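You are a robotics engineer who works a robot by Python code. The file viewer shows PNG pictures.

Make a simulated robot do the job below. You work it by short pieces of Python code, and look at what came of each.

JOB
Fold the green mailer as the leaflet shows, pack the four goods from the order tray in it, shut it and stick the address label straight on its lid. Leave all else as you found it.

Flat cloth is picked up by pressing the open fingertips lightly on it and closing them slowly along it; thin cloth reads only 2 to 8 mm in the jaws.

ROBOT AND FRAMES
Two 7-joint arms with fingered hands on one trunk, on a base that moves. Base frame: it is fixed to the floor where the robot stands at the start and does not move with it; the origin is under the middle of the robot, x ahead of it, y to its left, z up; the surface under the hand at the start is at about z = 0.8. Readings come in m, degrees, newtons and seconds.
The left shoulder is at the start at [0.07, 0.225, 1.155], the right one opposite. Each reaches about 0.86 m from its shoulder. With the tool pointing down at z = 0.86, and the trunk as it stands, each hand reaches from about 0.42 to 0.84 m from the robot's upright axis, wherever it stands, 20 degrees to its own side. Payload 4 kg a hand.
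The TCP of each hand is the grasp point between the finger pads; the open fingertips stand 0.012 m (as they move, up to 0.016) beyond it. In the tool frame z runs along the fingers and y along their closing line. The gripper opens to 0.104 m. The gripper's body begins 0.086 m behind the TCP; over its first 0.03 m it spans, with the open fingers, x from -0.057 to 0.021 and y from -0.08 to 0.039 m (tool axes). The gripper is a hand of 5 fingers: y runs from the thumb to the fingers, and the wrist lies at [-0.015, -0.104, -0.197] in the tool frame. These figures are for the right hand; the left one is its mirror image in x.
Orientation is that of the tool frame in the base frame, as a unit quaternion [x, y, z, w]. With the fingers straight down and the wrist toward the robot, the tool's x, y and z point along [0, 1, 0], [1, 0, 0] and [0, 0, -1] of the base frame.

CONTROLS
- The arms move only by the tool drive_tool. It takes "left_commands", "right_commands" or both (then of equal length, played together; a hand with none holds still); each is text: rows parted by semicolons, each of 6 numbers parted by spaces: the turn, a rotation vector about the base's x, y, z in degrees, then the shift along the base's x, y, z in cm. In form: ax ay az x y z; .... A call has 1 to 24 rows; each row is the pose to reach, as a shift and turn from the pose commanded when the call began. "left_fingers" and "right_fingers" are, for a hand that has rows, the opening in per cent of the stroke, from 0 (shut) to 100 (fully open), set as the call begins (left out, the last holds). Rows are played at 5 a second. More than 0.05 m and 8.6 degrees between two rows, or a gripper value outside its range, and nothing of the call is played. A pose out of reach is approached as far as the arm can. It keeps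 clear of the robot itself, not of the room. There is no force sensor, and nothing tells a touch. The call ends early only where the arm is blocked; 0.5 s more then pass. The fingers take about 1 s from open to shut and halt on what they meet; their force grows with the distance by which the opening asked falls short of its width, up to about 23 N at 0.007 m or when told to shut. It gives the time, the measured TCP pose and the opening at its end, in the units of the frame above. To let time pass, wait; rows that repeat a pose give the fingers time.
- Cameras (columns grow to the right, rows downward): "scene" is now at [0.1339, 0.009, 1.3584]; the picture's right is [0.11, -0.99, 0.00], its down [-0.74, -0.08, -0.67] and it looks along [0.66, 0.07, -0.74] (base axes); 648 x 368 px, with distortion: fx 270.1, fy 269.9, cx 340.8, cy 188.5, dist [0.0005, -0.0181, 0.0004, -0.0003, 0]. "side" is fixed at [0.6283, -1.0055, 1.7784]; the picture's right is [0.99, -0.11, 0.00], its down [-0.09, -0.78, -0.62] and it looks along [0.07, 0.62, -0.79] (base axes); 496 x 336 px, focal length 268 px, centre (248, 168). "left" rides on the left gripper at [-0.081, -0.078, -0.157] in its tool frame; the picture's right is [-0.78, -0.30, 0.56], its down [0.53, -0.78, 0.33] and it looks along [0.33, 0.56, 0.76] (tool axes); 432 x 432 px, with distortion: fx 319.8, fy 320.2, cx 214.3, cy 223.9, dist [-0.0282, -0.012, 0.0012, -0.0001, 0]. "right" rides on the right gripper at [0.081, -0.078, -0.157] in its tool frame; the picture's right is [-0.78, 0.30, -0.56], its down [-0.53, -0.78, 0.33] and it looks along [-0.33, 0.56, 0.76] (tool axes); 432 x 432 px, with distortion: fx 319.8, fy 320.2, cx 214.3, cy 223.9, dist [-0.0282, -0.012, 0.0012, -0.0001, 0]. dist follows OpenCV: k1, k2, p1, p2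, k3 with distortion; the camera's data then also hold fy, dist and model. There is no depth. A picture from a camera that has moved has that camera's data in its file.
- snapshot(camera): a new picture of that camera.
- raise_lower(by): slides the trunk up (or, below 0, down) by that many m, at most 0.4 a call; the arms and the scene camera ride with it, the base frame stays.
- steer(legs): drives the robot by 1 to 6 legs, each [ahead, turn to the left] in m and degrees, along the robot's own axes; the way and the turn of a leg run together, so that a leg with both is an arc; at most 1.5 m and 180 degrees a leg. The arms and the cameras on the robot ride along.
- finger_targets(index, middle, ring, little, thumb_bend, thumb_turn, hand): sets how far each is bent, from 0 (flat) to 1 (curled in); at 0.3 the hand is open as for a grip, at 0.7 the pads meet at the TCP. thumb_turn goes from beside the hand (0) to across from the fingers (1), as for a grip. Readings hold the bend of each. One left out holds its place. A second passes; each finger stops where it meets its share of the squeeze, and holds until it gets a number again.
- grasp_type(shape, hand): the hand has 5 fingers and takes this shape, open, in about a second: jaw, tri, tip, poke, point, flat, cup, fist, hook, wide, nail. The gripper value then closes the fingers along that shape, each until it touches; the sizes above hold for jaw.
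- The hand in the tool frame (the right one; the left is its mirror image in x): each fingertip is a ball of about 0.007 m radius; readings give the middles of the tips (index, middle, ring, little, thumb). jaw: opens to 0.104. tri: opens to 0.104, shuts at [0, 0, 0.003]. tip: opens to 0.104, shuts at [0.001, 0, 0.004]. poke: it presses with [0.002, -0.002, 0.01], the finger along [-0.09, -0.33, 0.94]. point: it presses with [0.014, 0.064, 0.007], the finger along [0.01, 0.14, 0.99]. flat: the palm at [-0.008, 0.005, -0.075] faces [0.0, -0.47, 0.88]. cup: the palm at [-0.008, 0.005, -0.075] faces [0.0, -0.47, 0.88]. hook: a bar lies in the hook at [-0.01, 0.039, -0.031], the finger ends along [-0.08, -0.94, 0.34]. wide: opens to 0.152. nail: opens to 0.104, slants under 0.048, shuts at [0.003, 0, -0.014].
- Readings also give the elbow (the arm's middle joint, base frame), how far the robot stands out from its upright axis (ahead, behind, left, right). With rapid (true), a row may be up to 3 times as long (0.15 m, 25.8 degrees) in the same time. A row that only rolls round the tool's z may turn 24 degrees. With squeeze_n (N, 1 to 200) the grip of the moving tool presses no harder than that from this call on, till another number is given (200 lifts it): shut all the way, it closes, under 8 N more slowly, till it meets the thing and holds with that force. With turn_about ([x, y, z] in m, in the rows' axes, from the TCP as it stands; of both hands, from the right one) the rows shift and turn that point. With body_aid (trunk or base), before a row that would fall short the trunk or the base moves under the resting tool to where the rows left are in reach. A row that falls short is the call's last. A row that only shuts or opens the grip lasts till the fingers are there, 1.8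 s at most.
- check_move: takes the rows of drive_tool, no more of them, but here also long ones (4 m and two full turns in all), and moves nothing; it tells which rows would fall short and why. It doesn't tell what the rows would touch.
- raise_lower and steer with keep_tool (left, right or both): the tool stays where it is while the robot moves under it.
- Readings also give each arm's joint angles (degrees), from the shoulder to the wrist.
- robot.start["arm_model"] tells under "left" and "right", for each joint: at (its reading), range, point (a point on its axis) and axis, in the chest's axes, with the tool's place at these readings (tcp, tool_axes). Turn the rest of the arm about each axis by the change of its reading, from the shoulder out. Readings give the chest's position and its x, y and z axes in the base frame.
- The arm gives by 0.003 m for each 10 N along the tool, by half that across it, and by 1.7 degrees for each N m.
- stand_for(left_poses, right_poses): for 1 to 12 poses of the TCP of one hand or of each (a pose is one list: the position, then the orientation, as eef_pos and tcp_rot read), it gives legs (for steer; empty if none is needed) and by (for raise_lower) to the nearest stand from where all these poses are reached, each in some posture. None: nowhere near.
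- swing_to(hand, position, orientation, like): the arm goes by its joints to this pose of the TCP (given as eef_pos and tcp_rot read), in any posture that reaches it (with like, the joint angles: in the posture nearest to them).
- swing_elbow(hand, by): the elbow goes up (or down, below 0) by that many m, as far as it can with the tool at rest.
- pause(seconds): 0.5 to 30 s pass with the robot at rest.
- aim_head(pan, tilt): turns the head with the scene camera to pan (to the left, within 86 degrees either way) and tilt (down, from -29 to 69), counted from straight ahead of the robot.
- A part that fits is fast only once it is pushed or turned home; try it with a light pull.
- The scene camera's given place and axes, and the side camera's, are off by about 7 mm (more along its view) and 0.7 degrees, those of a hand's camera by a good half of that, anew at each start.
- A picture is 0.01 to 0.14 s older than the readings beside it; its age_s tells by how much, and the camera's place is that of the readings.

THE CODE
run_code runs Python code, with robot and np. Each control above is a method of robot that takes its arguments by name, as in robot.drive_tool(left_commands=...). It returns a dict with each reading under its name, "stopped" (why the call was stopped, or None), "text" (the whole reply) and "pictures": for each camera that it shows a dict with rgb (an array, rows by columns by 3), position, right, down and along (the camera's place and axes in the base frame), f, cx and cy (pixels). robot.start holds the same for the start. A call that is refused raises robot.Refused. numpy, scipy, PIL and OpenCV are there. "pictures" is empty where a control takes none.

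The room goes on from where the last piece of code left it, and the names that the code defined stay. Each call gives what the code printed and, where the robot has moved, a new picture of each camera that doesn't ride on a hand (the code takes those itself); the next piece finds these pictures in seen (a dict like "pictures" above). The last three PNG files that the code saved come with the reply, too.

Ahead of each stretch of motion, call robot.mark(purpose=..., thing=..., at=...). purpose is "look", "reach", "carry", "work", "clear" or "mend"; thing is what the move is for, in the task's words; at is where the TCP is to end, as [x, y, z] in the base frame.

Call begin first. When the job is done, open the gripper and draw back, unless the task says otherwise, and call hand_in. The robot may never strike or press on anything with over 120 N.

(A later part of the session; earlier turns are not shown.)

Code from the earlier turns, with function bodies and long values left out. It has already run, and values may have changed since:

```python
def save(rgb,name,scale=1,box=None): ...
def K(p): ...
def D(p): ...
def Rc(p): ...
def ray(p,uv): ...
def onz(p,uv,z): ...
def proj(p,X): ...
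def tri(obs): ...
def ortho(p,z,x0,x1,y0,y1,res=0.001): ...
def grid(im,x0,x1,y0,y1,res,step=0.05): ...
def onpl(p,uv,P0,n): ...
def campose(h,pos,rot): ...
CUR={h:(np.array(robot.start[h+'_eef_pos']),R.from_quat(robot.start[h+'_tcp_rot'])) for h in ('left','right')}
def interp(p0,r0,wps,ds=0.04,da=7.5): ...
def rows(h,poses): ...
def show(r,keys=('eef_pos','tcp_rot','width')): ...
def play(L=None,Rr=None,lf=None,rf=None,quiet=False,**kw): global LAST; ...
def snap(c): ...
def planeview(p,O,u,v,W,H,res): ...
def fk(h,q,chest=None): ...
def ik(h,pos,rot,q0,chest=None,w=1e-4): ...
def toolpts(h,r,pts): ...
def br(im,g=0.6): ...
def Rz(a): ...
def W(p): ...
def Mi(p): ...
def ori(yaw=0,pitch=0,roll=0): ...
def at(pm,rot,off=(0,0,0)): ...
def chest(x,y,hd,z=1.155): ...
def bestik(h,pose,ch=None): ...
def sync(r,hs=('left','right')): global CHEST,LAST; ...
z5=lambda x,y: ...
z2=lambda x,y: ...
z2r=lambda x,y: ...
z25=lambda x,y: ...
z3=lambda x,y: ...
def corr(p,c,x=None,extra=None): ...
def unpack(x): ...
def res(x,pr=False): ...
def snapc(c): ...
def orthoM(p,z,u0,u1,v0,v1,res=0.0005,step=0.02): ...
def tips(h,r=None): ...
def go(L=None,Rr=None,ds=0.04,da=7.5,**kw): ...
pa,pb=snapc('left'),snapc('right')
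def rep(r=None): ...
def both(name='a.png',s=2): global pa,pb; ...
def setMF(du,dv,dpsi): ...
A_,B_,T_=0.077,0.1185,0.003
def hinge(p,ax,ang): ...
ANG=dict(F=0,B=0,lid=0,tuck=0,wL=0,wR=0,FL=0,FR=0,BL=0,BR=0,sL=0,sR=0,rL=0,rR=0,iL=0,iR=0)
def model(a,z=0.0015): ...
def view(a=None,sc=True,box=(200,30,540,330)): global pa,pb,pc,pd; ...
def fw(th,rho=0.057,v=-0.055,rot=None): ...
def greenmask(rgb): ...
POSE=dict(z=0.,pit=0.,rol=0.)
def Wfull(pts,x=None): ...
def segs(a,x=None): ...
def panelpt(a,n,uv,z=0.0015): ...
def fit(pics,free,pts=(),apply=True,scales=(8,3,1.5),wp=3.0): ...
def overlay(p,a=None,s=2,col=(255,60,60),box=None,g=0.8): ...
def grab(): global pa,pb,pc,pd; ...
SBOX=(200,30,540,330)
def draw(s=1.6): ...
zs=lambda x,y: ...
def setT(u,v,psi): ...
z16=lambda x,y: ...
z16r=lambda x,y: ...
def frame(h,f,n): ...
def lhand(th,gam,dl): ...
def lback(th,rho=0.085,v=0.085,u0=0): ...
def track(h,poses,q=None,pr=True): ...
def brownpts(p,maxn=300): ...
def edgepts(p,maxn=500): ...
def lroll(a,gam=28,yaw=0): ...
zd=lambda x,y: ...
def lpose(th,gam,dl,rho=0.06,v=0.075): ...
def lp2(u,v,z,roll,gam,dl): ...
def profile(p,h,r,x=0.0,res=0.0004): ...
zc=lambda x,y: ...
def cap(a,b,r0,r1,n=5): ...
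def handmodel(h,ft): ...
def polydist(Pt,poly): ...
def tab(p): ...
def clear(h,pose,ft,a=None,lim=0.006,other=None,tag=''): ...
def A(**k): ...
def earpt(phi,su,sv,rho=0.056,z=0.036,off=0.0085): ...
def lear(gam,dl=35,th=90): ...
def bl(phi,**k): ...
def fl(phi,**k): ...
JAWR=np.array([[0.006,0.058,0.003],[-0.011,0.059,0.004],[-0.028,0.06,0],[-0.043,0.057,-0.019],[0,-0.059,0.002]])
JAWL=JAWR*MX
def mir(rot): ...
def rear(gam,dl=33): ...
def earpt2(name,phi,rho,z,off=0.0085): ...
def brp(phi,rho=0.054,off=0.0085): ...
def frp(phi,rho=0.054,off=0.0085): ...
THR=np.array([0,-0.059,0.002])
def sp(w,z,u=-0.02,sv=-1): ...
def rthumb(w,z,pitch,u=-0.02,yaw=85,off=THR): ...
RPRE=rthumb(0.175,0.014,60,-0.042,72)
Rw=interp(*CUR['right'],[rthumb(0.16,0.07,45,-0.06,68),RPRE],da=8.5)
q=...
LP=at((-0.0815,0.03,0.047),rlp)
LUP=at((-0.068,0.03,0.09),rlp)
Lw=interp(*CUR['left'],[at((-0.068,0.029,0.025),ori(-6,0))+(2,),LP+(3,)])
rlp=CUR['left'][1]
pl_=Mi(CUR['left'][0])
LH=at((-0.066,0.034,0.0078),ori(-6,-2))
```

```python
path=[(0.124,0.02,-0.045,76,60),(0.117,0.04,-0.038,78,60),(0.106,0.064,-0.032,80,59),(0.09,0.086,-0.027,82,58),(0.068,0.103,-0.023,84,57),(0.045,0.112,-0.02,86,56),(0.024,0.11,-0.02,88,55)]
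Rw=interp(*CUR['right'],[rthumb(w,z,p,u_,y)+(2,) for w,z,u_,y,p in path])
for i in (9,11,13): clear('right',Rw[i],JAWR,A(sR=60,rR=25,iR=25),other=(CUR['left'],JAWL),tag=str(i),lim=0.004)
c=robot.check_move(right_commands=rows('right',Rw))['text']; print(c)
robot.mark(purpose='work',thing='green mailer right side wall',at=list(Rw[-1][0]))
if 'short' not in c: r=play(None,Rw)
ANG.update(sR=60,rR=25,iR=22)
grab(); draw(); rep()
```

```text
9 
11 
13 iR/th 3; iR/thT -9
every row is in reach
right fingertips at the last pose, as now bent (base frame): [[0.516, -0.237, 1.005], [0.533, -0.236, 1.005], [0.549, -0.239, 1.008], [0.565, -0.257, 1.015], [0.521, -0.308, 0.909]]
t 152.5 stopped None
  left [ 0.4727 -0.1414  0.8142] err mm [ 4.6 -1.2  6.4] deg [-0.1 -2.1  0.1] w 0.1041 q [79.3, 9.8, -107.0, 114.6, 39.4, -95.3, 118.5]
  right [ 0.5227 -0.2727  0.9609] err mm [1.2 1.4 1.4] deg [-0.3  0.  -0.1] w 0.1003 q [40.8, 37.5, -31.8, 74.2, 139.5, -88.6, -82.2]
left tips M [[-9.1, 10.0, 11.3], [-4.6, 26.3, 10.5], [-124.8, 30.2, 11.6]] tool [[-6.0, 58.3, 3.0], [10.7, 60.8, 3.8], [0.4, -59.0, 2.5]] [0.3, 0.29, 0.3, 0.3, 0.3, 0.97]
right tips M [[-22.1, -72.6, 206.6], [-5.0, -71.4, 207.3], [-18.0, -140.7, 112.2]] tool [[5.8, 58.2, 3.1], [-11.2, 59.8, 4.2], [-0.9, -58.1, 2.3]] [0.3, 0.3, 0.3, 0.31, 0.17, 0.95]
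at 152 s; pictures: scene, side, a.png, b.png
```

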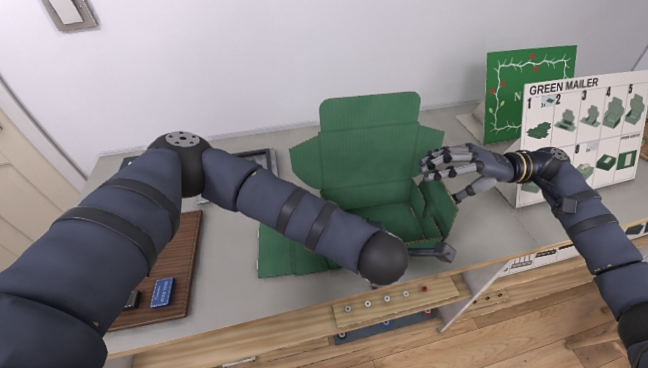

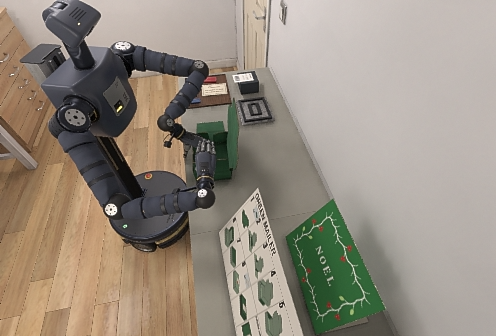

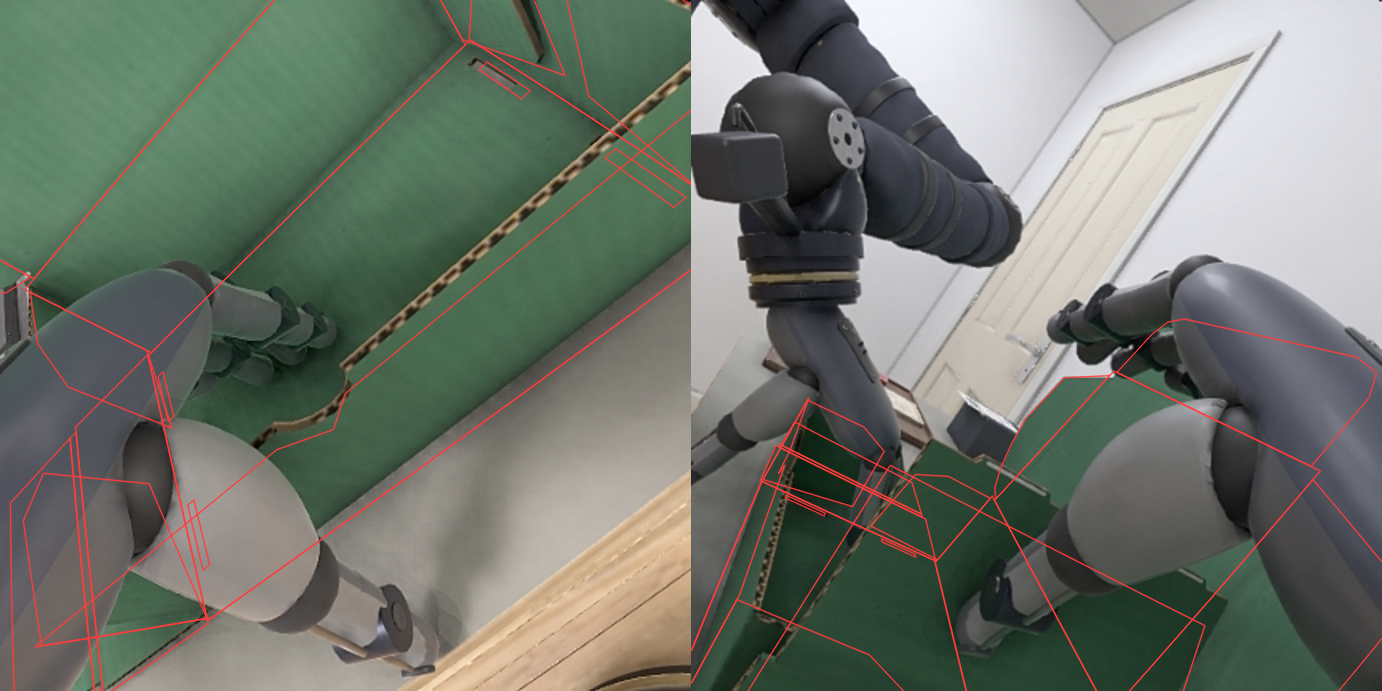

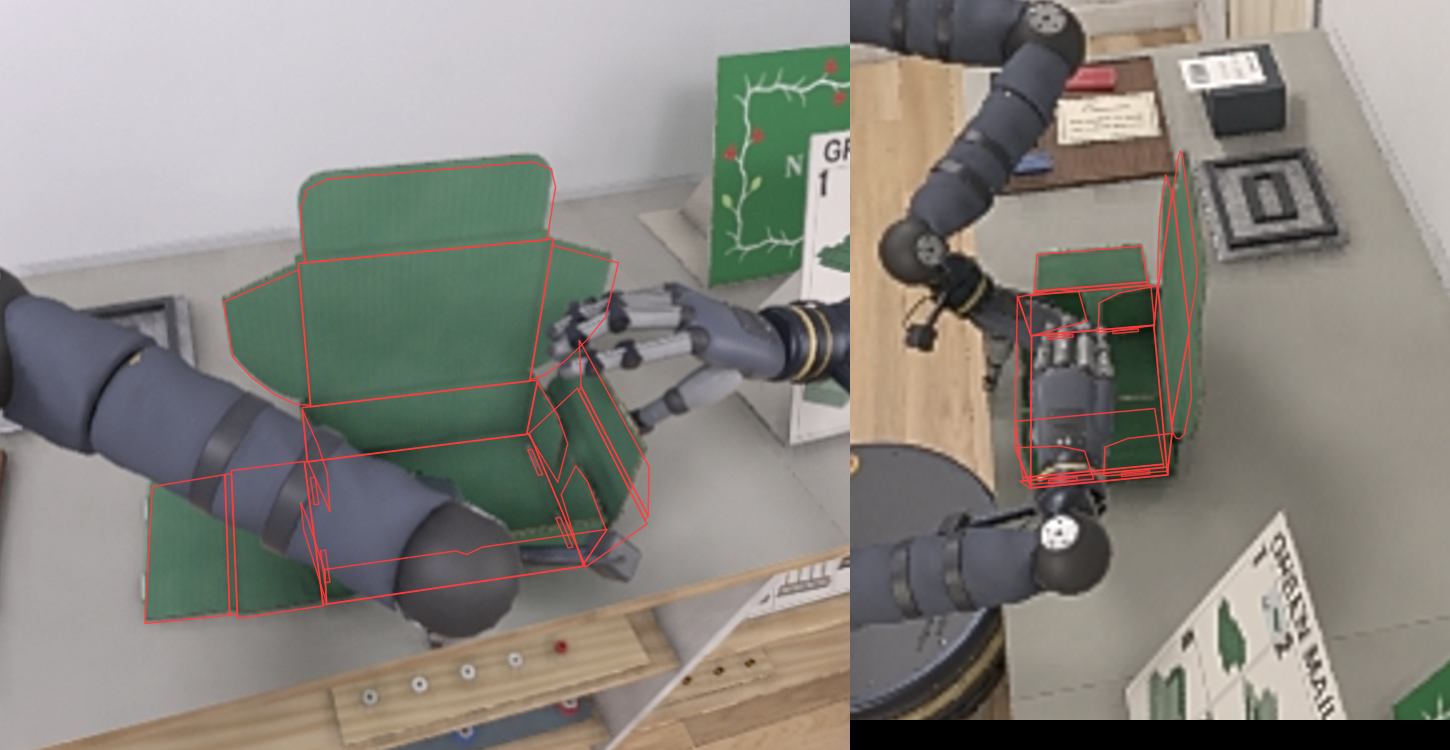

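```python
grab()
draw()
print(ANG, POSE)
print(rep())
```

```text
{'F': np.float64(85.70200804124025), 'B': np.float64(82.62140702414132), 'lid': np.float64(-2.5180650428287685), 'tuck': 0, 'wL': 0, 'wR': 0, 'FL': np.float64(80.49112698545147), 'FR': 86, 'BL': np.float64(101.4406075120577), 'BR': 86, 'sL': 0, 'sR': 60, 'rL': 0, 'rR': 25, 'iL': 0, 'iR': 22} {'z': 0, 'pit': 0, 'rol': 0}
left tips M [[-9.1, 10.0, 11.3], [-4.6, 26.3, 10.5], [-124.8, 30.2, 11.6]] tool [[-6.0, 58.3, 3.0], [10.7, 60.8, 3.8], [0.4, -59.0, 2.5]] [0.3, 0.29, 0.3, 0.3, 0.3, 0.97]
right tips M [[-22.1, -72.6, 206.6], [-5.0, -71.4, 207.3], [-18.0, -140.7, 112.2]] tool [[5.8, 58.2, 3.1], [-11.2, 59.8, 4.2], [-0.9, -58.1, 2.3]] [0.3, 0.3, 0.3, 0.31, 0.17, 0.95]
None
at 152 s; pictures: a.png, b.png
```

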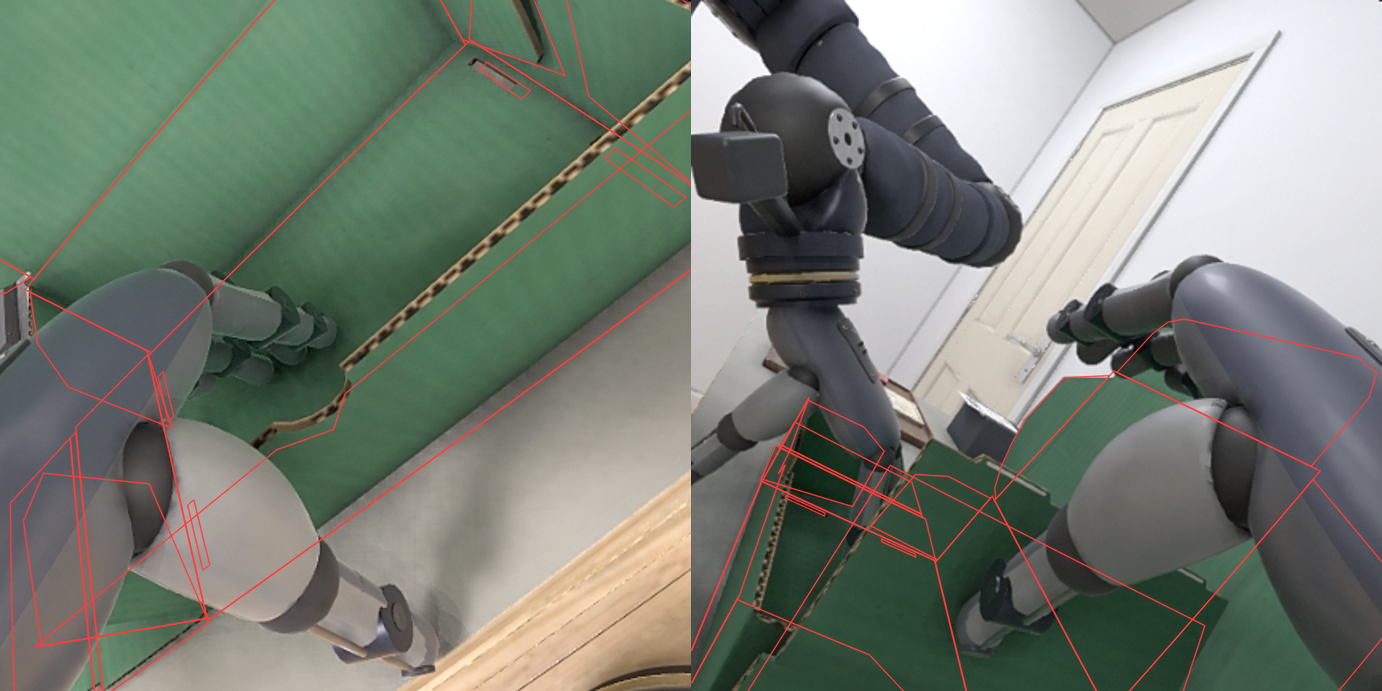

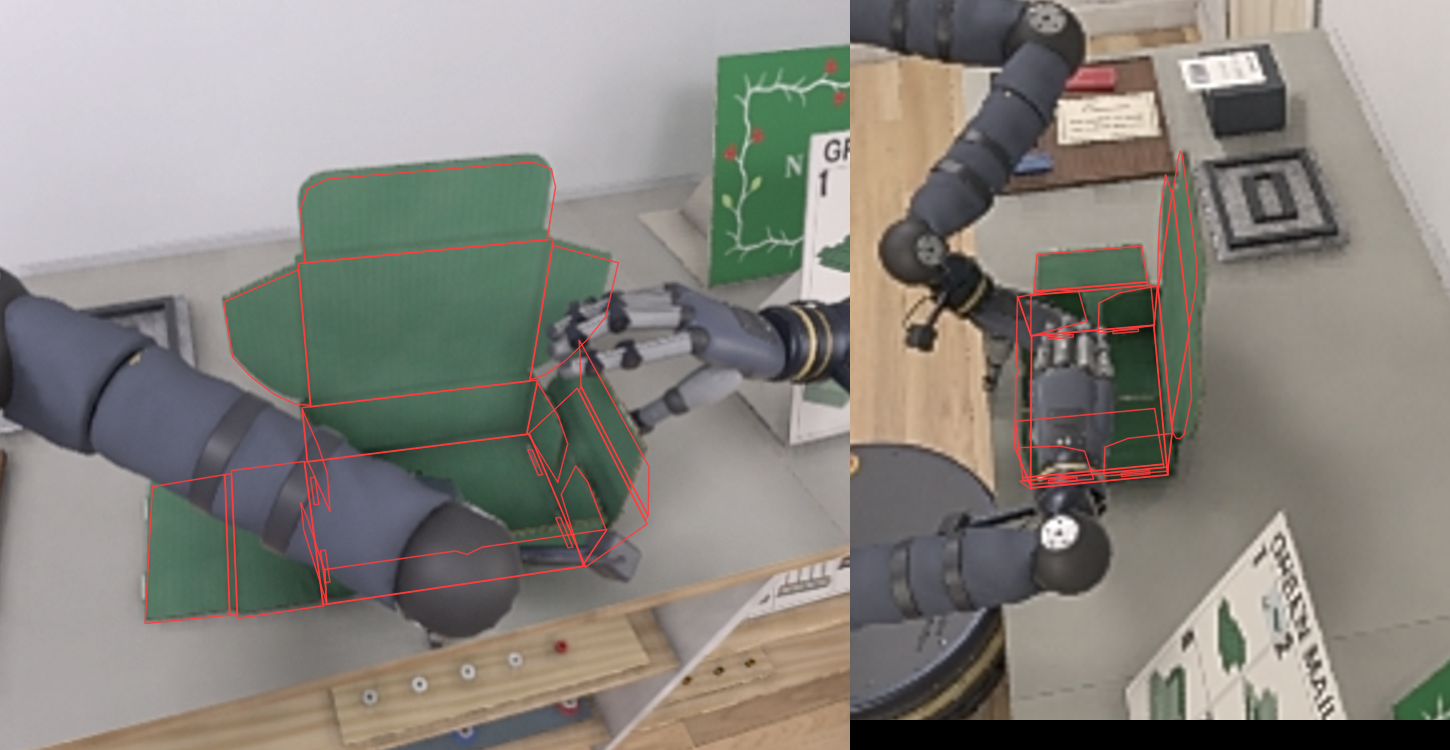

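```python
save(pb['rgb'],'r.png',2.4); save(pa['rgb'],'l.png',2.4); save(pc['rgb'],'s.png',5,(280,120,500,320))
print(SBOX)
```

```text
(200, 30, 540, 330)
at 152 s; pictures: r.png, l.png, s.png
```

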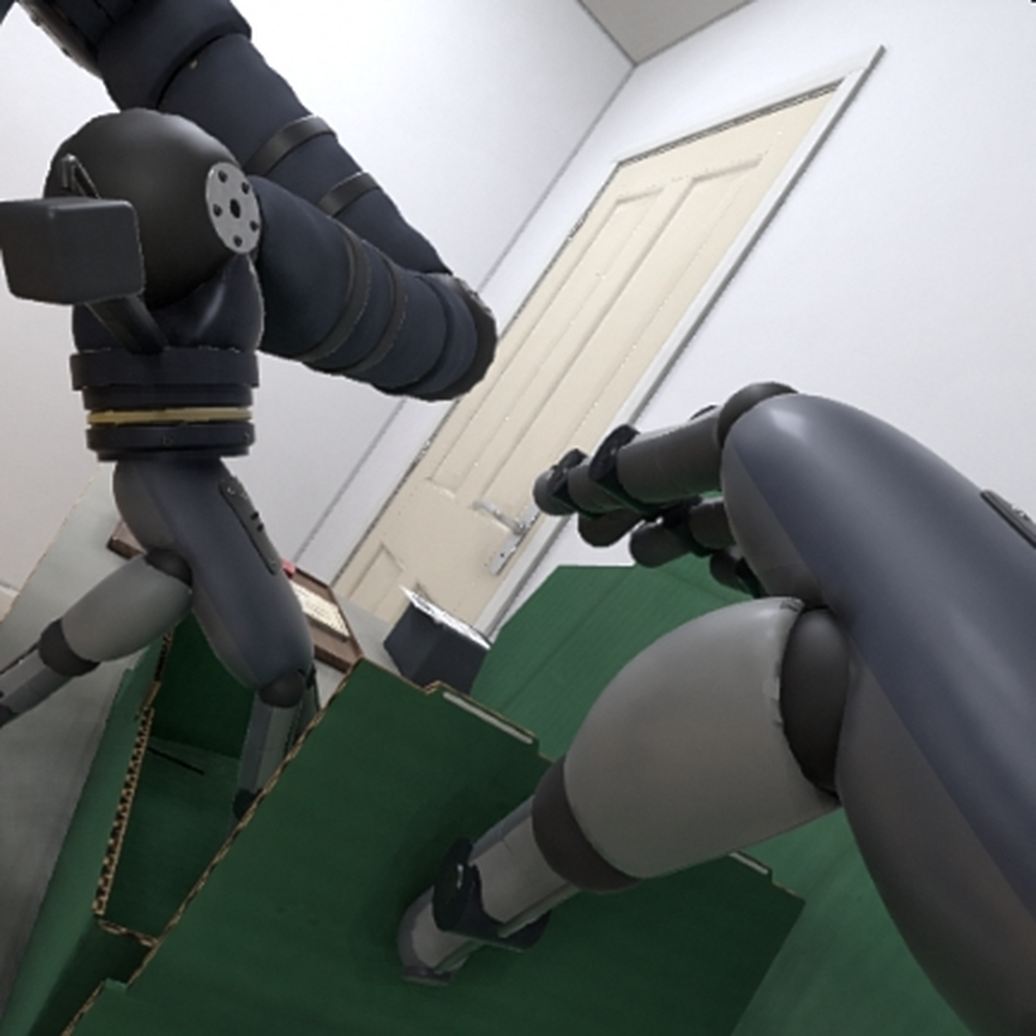

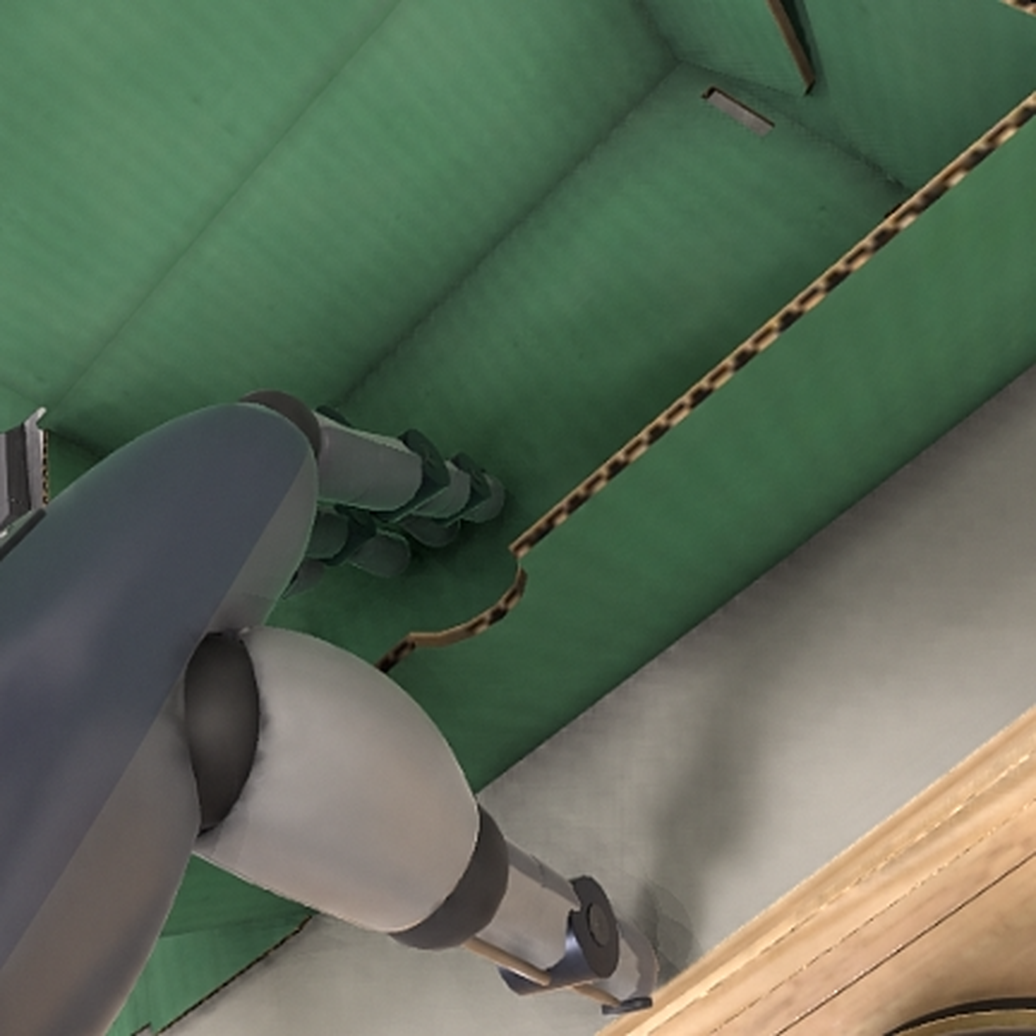

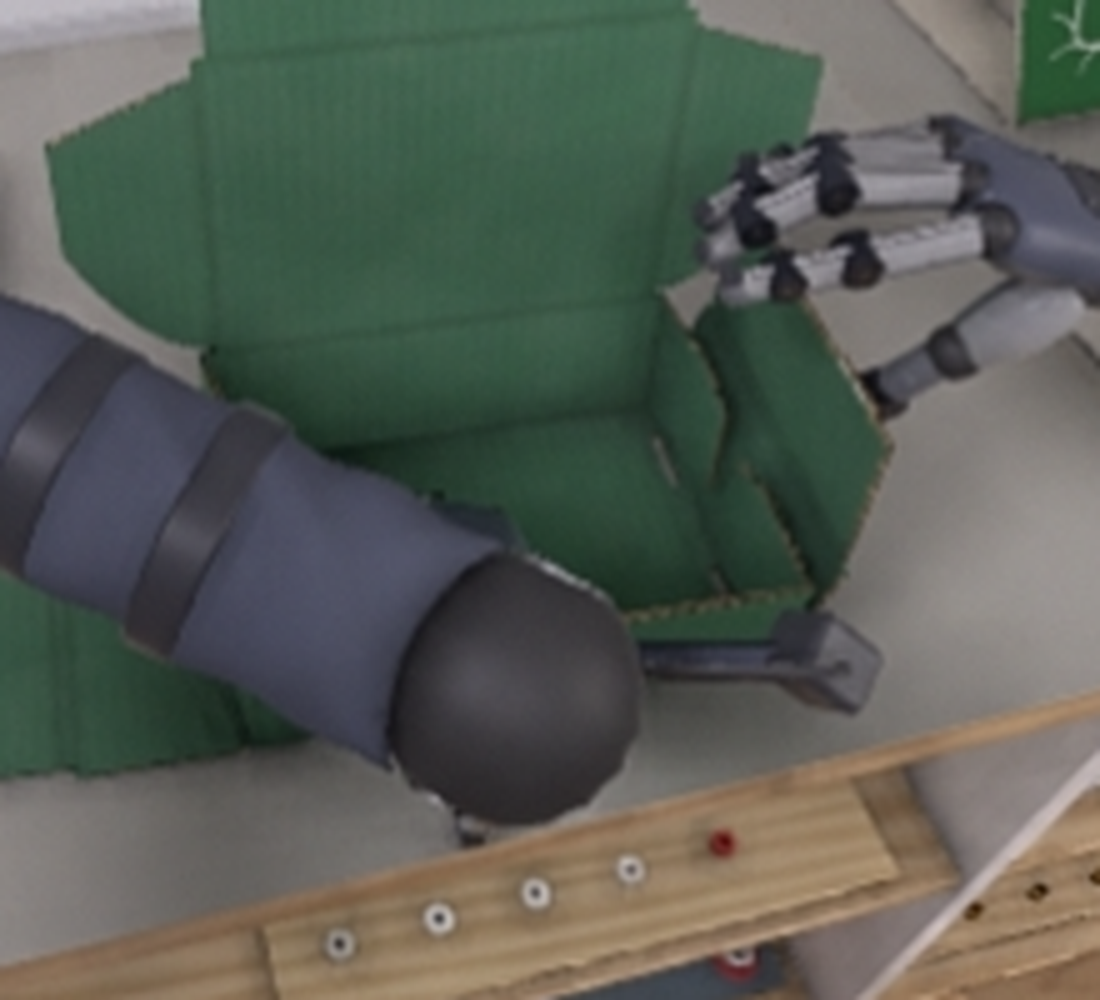

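```python
z24=lambda x,y:(x/2.4-.5,y/2.4-.5)
z5=lambda x,y:(280+x/5-.5,120+y/5-.5)
pts=[(pb,'iR',(-0.0705,-0.2695),z24(360,657)),(pb,'iR',(0.0705,-0.2695),z24(805,903)),(pb,'sR',(-0.078,-0.192),z24(106,981)),(pb,'F',(-0.15,-0.1155),z24(98,918)),
(pa,'F',(-0.15,-0.011),z24(513,549)),(pa,'F',(-0.15,0.011),z24(410,640)),(pa,'base',(0.057,-0.112,0.003),z24(708,92)),(pa,'base',(0.025,-0.112,0.003),z24(768,130)),
(pc,'iR',(-0.0705,-0.2695),z5(892,445)),(pc,'iR',(0.0705,-0.2695),z5(806,303)),(pc,'F',(-0.15,-0.1155),z5(810,590)),(pc,'B',(0.1505,-0.1155),z5(663,292)),(pc,'B',(0.1505,0.1155),z5(203,352))]
d=fit([pa,pb,pc],['u','v','psi','F','sR','rR','iR','rol','z'],pts,apply=False)
d=fit([pa,pb,pc],['u','v','psi','F','sR','rR','iR'],pts,apply=False)
```

```text
{'u': 3.7, 'v': -0.1, 'psi': 1.1, 'F': 86.2, 'sR': 79.2, 'rR': 10.0, 'iR': 2.2, 'rol': 1.3, 'z': 2.6}
  resid iR (-0.0705, -0.2695) [-0.3  3.1]
  resid iR (0.0705, -0.2695) [-10.3 -20. ]
{'u': 4.8, 'v': -0.9, 'psi': 0.7, 'F': 86.5, 'sR': 78.0, 'rR': 8.9, 'iR': 4.0}
  resid iR (-0.0705, -0.2695) [-0.1  2.5]
  resid F (-0.15, -0.1155) [ 2.5 -3.8]
  resid base (0.025, -0.112, 0.003) [ 3.  -0.6]
  resid iR (0.0705, -0.2695) [-10.2 -20.1]
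at 152 s; pictures: none, as the robot has not moved
```

```python
d=fit([pa,pb,pc],['u','v','psi','F','sR','rR','iR','rol','z','pit'],pts,apply=True,wp=8)
draw()
print(tips('right')*1000)
```

```text
{'u': 3.7, 'v': 0.2, 'psi': 1.1, 'F': 86.3, 'sR': 79.5, 'rR': 10.8, 'iR': 0.6, 'rol': 1.5, 'z': 3.3, 'pit': -0.3}
  resid iR (-0.0705, -0.2695) [-1.3  3.2]
  resid iR (0.0705, -0.2695) [-10. -20.]
box in table frame [-51.9   2.6] -3.9
[[ -27.185   -72.2162  206.5897]
 [ -10.1087  -71.3602  207.2527]
 [   5.4961  -75.2561  208.8869]
 [  19.913   -93.0555  216.6092]
 [ -24.3795 -140.3956  112.1708]]
at 152 s; pictures: a.png, b.png
```

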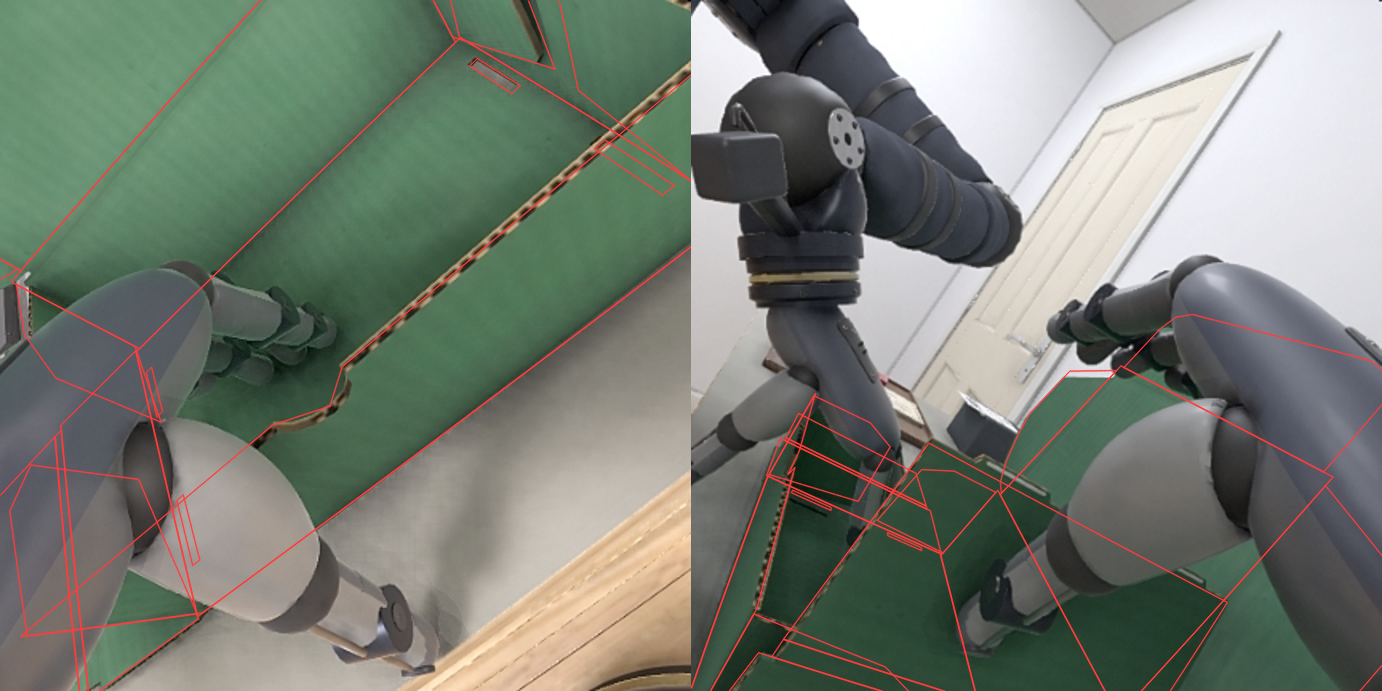

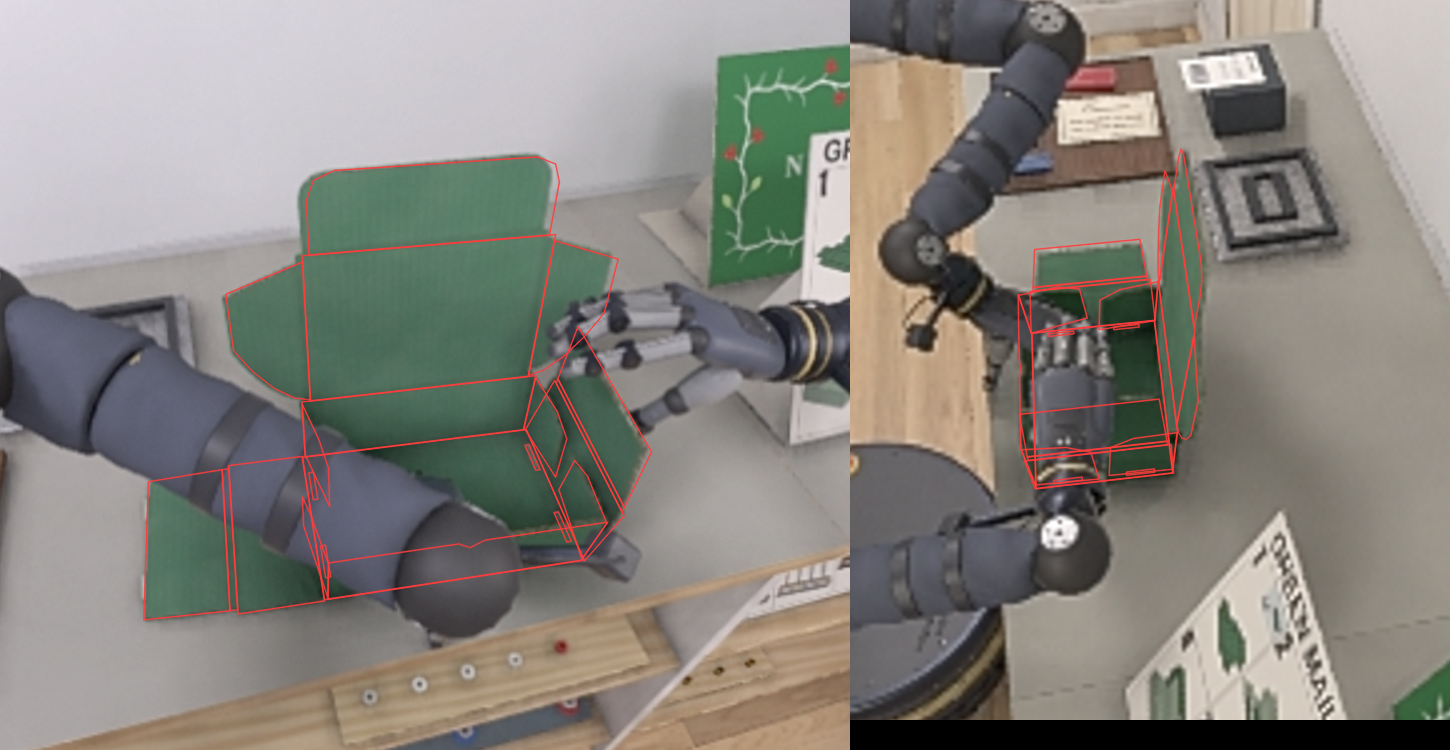

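```python
POSE.update(z=0,pit=0,rol=0)
pts=[p for p in pts if not (p[0] is pc and p[1]=='iR' and p[2][0]>0)]
d=fit([pa,pb,pc],['u','v','psi','F','sR','rR'],pts,apply=True,wp=4)
b=ANG['rR']+ANG['iR']; ANG['rR']=ANG['iR']=b/2
print(np.round(tips('right')*1000,1))
def flap_pt(sa,b,s,u,k='R',r=0.0095):
    sv=-1 if k=='R' else 1
    a=A(**{'s'+k:sa,'r'+k:b/2,'i'+k:b/2})
    p0=panelpt(a,'i'+k,(u,sv*(0.1985+s)))
    p1=panelpt(a,'i'+k,(u,sv*(0.1985+s)),z=0.0015-r)
    return p1
def wz(p): return np.round([(abs(p[1])-B_)*1000,p[2]*1000],1)
for sa,b,s in((78,12,0.03),(90,15,0.03),(90,40,0.03),(90,65,0.029),(90,90,0.028),(90,105,0.027),(80,115,0.036)):
    print(sa,b,wz(flap_pt(sa,b,s,-0.02)),'tip',wz(flap_pt(sa,b,0.071,-0.02,r=0)))
for sa in(58,70,80,90): print(sa,'rest tip',wz(flap_pt(sa,68,0.071,-0.02,r=0)),'rim',wz(flap_pt(sa,68,-0.0065,-0.02,r=0)))
def jaw(pct,h='right'):
    o=np.array(JAWR,float); c=np.array([[0.006,0.007,0.004],[-0.011,0.007,0.004],[-0.027,0.008,0],[-0.042,0.01,-0.012],[0,-0.008,0.003]])
    f=c+(o-c)*pct/100
    if h=='left': f[:,0]*=-1
    return f
print(JAWR,JAWL)
print(Mi(CUR['right'][0]),Mi(CUR['left'][0]), (CUR['right'][1]*ori(88,55).inv()).as_rotvec(degrees=True))
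```

```text
{'u': 1.6, 'v': -1.0, 'psi': -0.3, 'F': 86.0, 'sR': 78.3, 'rR': 12.9}
  resid F (-0.15, -0.1155) [ 2.8 -3.5]
box in table frame [-50.4   1.4] -4.2
[[ -28.4  -71.3  206.6]
 [ -11.3  -70.4  207.3]
 [   4.3  -74.2  208.9]
 [  18.9  -91.9  216.6]
 [ -25.2 -139.5  112.2]]
78 12 [ 25.5 109.9] tip [ 16.  150.9]
90 15 [  0.6 112.9] tip [-19.2 150. ]
90 40 [-14.2 110.2] tip [-47.9 135.5]
90 65 [-25.8 101.3] tip [-67.8 110.5]
90 90 [-32.6  89.1] tip [-75.6  79.6]
90 105 [-33.7  81.1] tip [-73.7  60.6]
80 115 [-29.3  78.1] tip [-60.6  59.9]
58 rest tip [ -3.  127.8] rim [42.5 65.1]
70 rest tip [-29.2 124.4] rim [28.4 72.5]
80 rest tip [-50.1 117.4] rim [15.6 76.4]
90 rest tip [-69.5 107. ] rim [ 2.4 78. ]
[[ 0.006  0.058  0.003]
 [-0.011  0.059  0.004]
 [-0.028  0.06   0.   ]
 [-0.043  0.057 -0.019]
 [ 0.    -0.059  0.002]] [[-0.006  0.058  0.003]
 [ 0.011  0.059  0.004]
 [ 0.028  0.06   0.   ]
 [ 0.043  0.057 -0.019]
 [-0.    -0.059  0.002]]
[-0.0257 -0.1091  0.1595] [-0.0758  0.026   0.0078] [ 0.     -0.     -0.7872]
at 152 s; pictures: none, as the robot has not moved
```

```python
U=-0.02
seqA=[(0.0,0.113,55,(90,15)),(-0.016,0.109,55,(90,42)),(-0.027,0.099,54,(90,68)),(-0.033,0.088,53,(90,92)),(-0.032,0.077,52,(85,112))]
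seqB=[(-0.018,0.105,54,(70,80)),(0.02,0.105,57,(60,70)),(0.052,0.08,60,(58,70)),(0.054,0.052,60,(58,70)),(0.034,0.046,60,(68,70)),(0.017,0.046,58,(82,70))]
for w,z,p,(sa,b) in seqA+seqB:
    P=rthumb(w,z,p,u=U,yaw=88)
    clear('right',P,JAWR,A(sR=sa,rR=b/2,iR=b/2),other=(CUR['left'],JAWL),tag=str((w,z,p)))
track('right',[rthumb(w,z,p,u=U,yaw=88) for w,z,p,_ in seqA+seqB])
```

```text
(0.0, 0.113, 55) iR/thT -1
(-0.016, 0.109, 55) iR/thT -1
(-0.027, 0.099, 54) iR/thT -1
(-0.033, 0.088, 53) iR/thT -0
(-0.032, 0.077, 52) iR/th 5; iR/thT -1
(-0.018, 0.105, 54) iR/thT -5
(0.02, 0.105, 57) iR/thT -0
(0.052, 0.08, 60) 
(0.054, 0.052, 60) 
(0.034, 0.046, 60) sR/thT 5
(0.017, 0.046, 58) sR/thT 1
[ 42  35 -33  73 138 -88 -82] e0.000 elbow [-0.32 -0.29  0.16] wrist [-0.012 -0.308  0.19 ]
[ 41  34 -34  75 138 -85 -82] e0.000 elbow [-0.32 -0.29  0.16] wrist [-0.012 -0.292  0.186]
[ 40  33 -35  76 136 -84 -83] e0.000 elbow [-0.32 -0.29  0.15] wrist [-0.012 -0.28   0.179]
[ 40  33 -36  76 135 -83 -83] e0.000 elbow [-0.32 -0.28  0.15] wrist [-0.011 -0.272  0.171]
[ 39  33 -36  75 134 -84 -84] e0.000 elbow [-0.32 -0.28  0.15] wrist [-0.011 -0.272  0.164]
[ 41  34 -34  76 137 -85 -82] e0.000 elbow [-0.32 -0.29  0.16] wrist [-0.012 -0.289  0.185]
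[ 42  35 -32  68 140 -92 -85] e0.000 elbow [-0.32 -0.29  0.16] wrist [-0.012 -0.331  0.175]
[  43   33  -32   57  141 -100  -90] e0.000 elbow [-0.31 -0.29  0.16] wrist [-0.012 -0.366  0.14 ]
[  43   32  -33   52  140 -102  -95] e0.000 elbow [-0.31 -0.28  0.16] wrist [-0.012 -0.368  0.112]
[ 41  31 -33  55 140 -99 -94] e0.000 elbow [-0.31 -0.28  0.15] wrist [-0.012 -0.348  0.106]
[ 40  31 -34  60 138 -95 -93] e0.000 elbow [-0.32 -0.28  0.15] wrist [-0.012 -0.329  0.113]
at 152 s; pictures: none, as the robot has not moved
```

```python
P=[rthumb(w,z,p,u=U,yaw=88) for w,z,p,_ in seqA]
robot.mark(purpose='work',thing='green mailer: right inner flap',at=[float(x) for x in P[-1][0]])
go(None,[(p[0],p[1],1) for p in P])
grab(); ANG.update(sR=88,rR=54,iR=54); draw(); rep()
```

```text
t 154.0 stopped None
  left [ 0.4742 -0.1419  0.8146] err mm [ 6.1 -1.7  6.8] deg [-0.2 -2.2  0.1] w 0.1041 q [79.4, 9.9, -106.9, 114.7, 39.5, -95.3, 118.4]
  right [ 0.5268 -0.2164  0.9274] err mm [-0.2  0.2  2.7] deg [-0.3 -0.1 -0.1] w 0.0987 q [39.8, 33.6, -36.1, 77.6, 134.3, -82.6, -82.7]
left tips M [[-12.7, 10.6, 11.8], [-9.2, 27.0, 11.2], [-128.2, 32.3, 11.9]] tool [[-6.0, 58.3, 3.0], [10.8, 59.6, 3.6], [0.4, -59.0, 2.5]] [0.3, 0.3, 0.3, 0.3, 0.3, 0.97]
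right tips M [[-23.4, -12.9, 171.1], [-6.4, -11.7, 171.7], [-19.8, -80.8, 82.5]] tool [[5.8, 58.2, 3.1], [-11.2, 59.8, 4.2], [-0.2, -53.3, 4.9]] [0.3, 0.3, 0.3, 0.31, 0.33, 0.98]
at 154 s; pictures: scene, side, a.png, b.png
```

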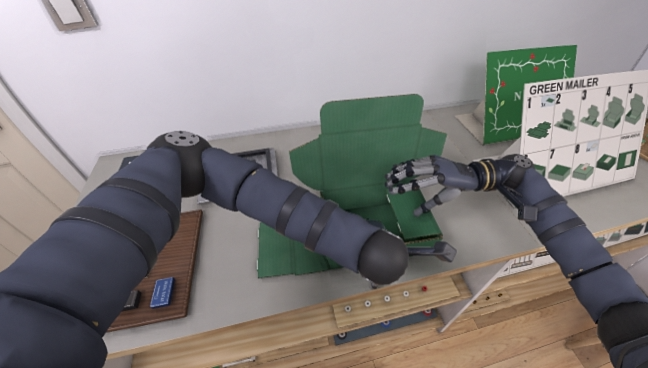

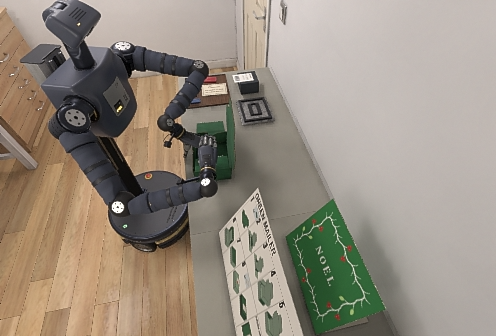

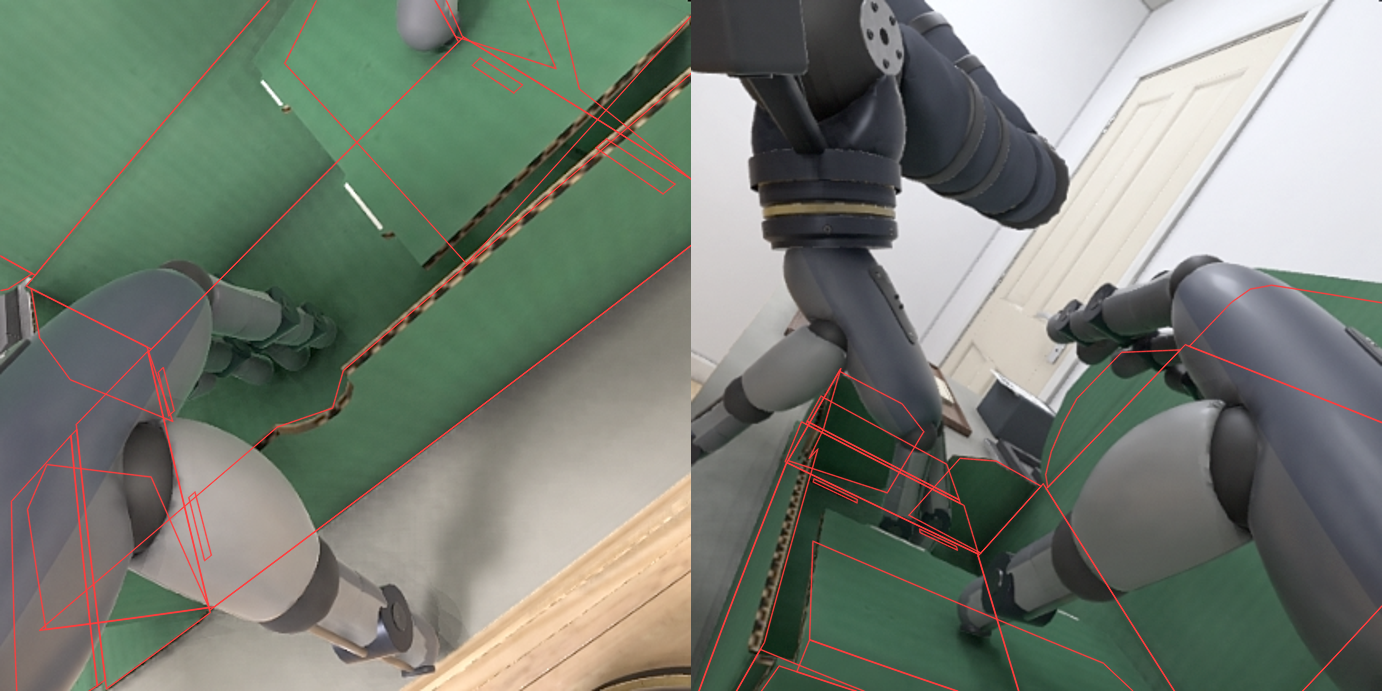

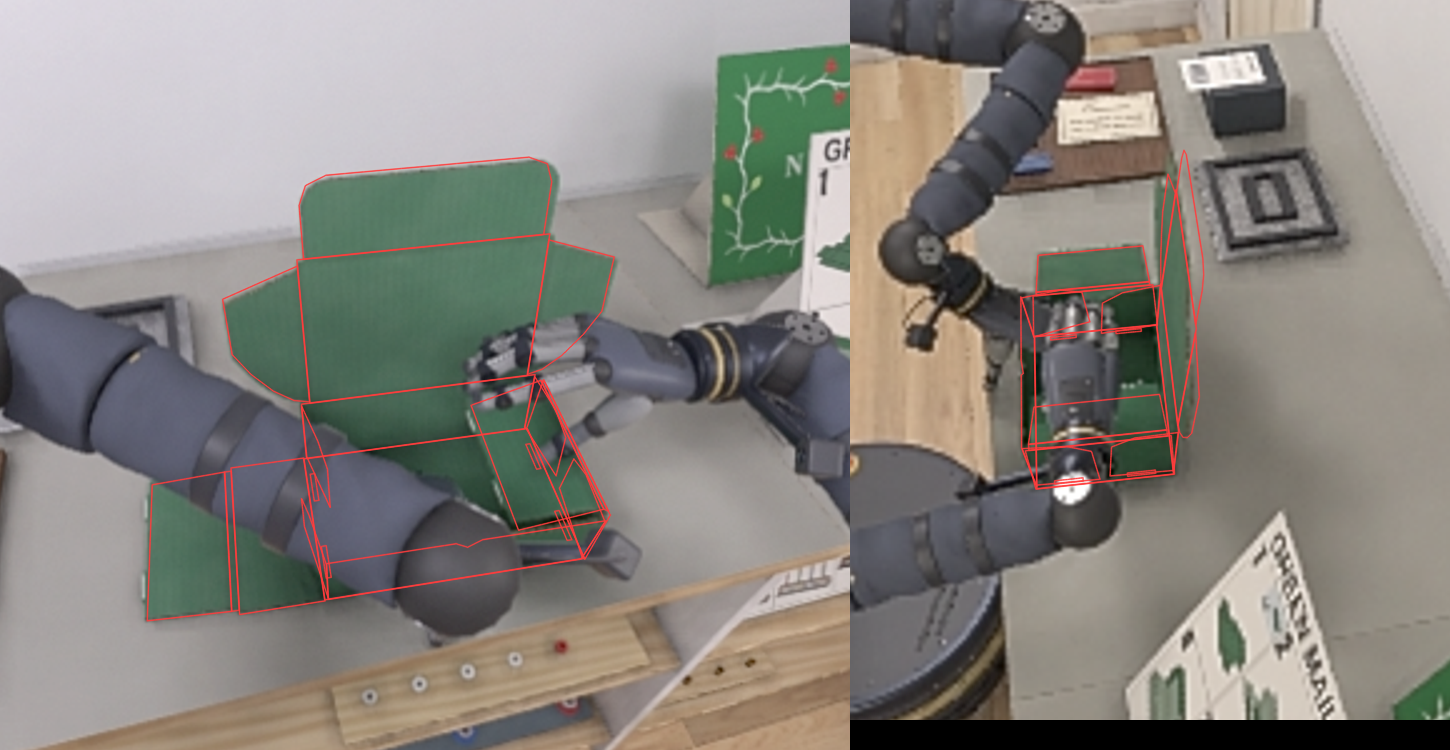

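```python
save(pb['rgb'],'r.png',2.4); save(pa['rgb'],'l.png',2.4); save(pc['rgb'],'s.png',5,(280,120,500,320))
```

```text
at 154 s; pictures: r.png, l.png, s.png
```

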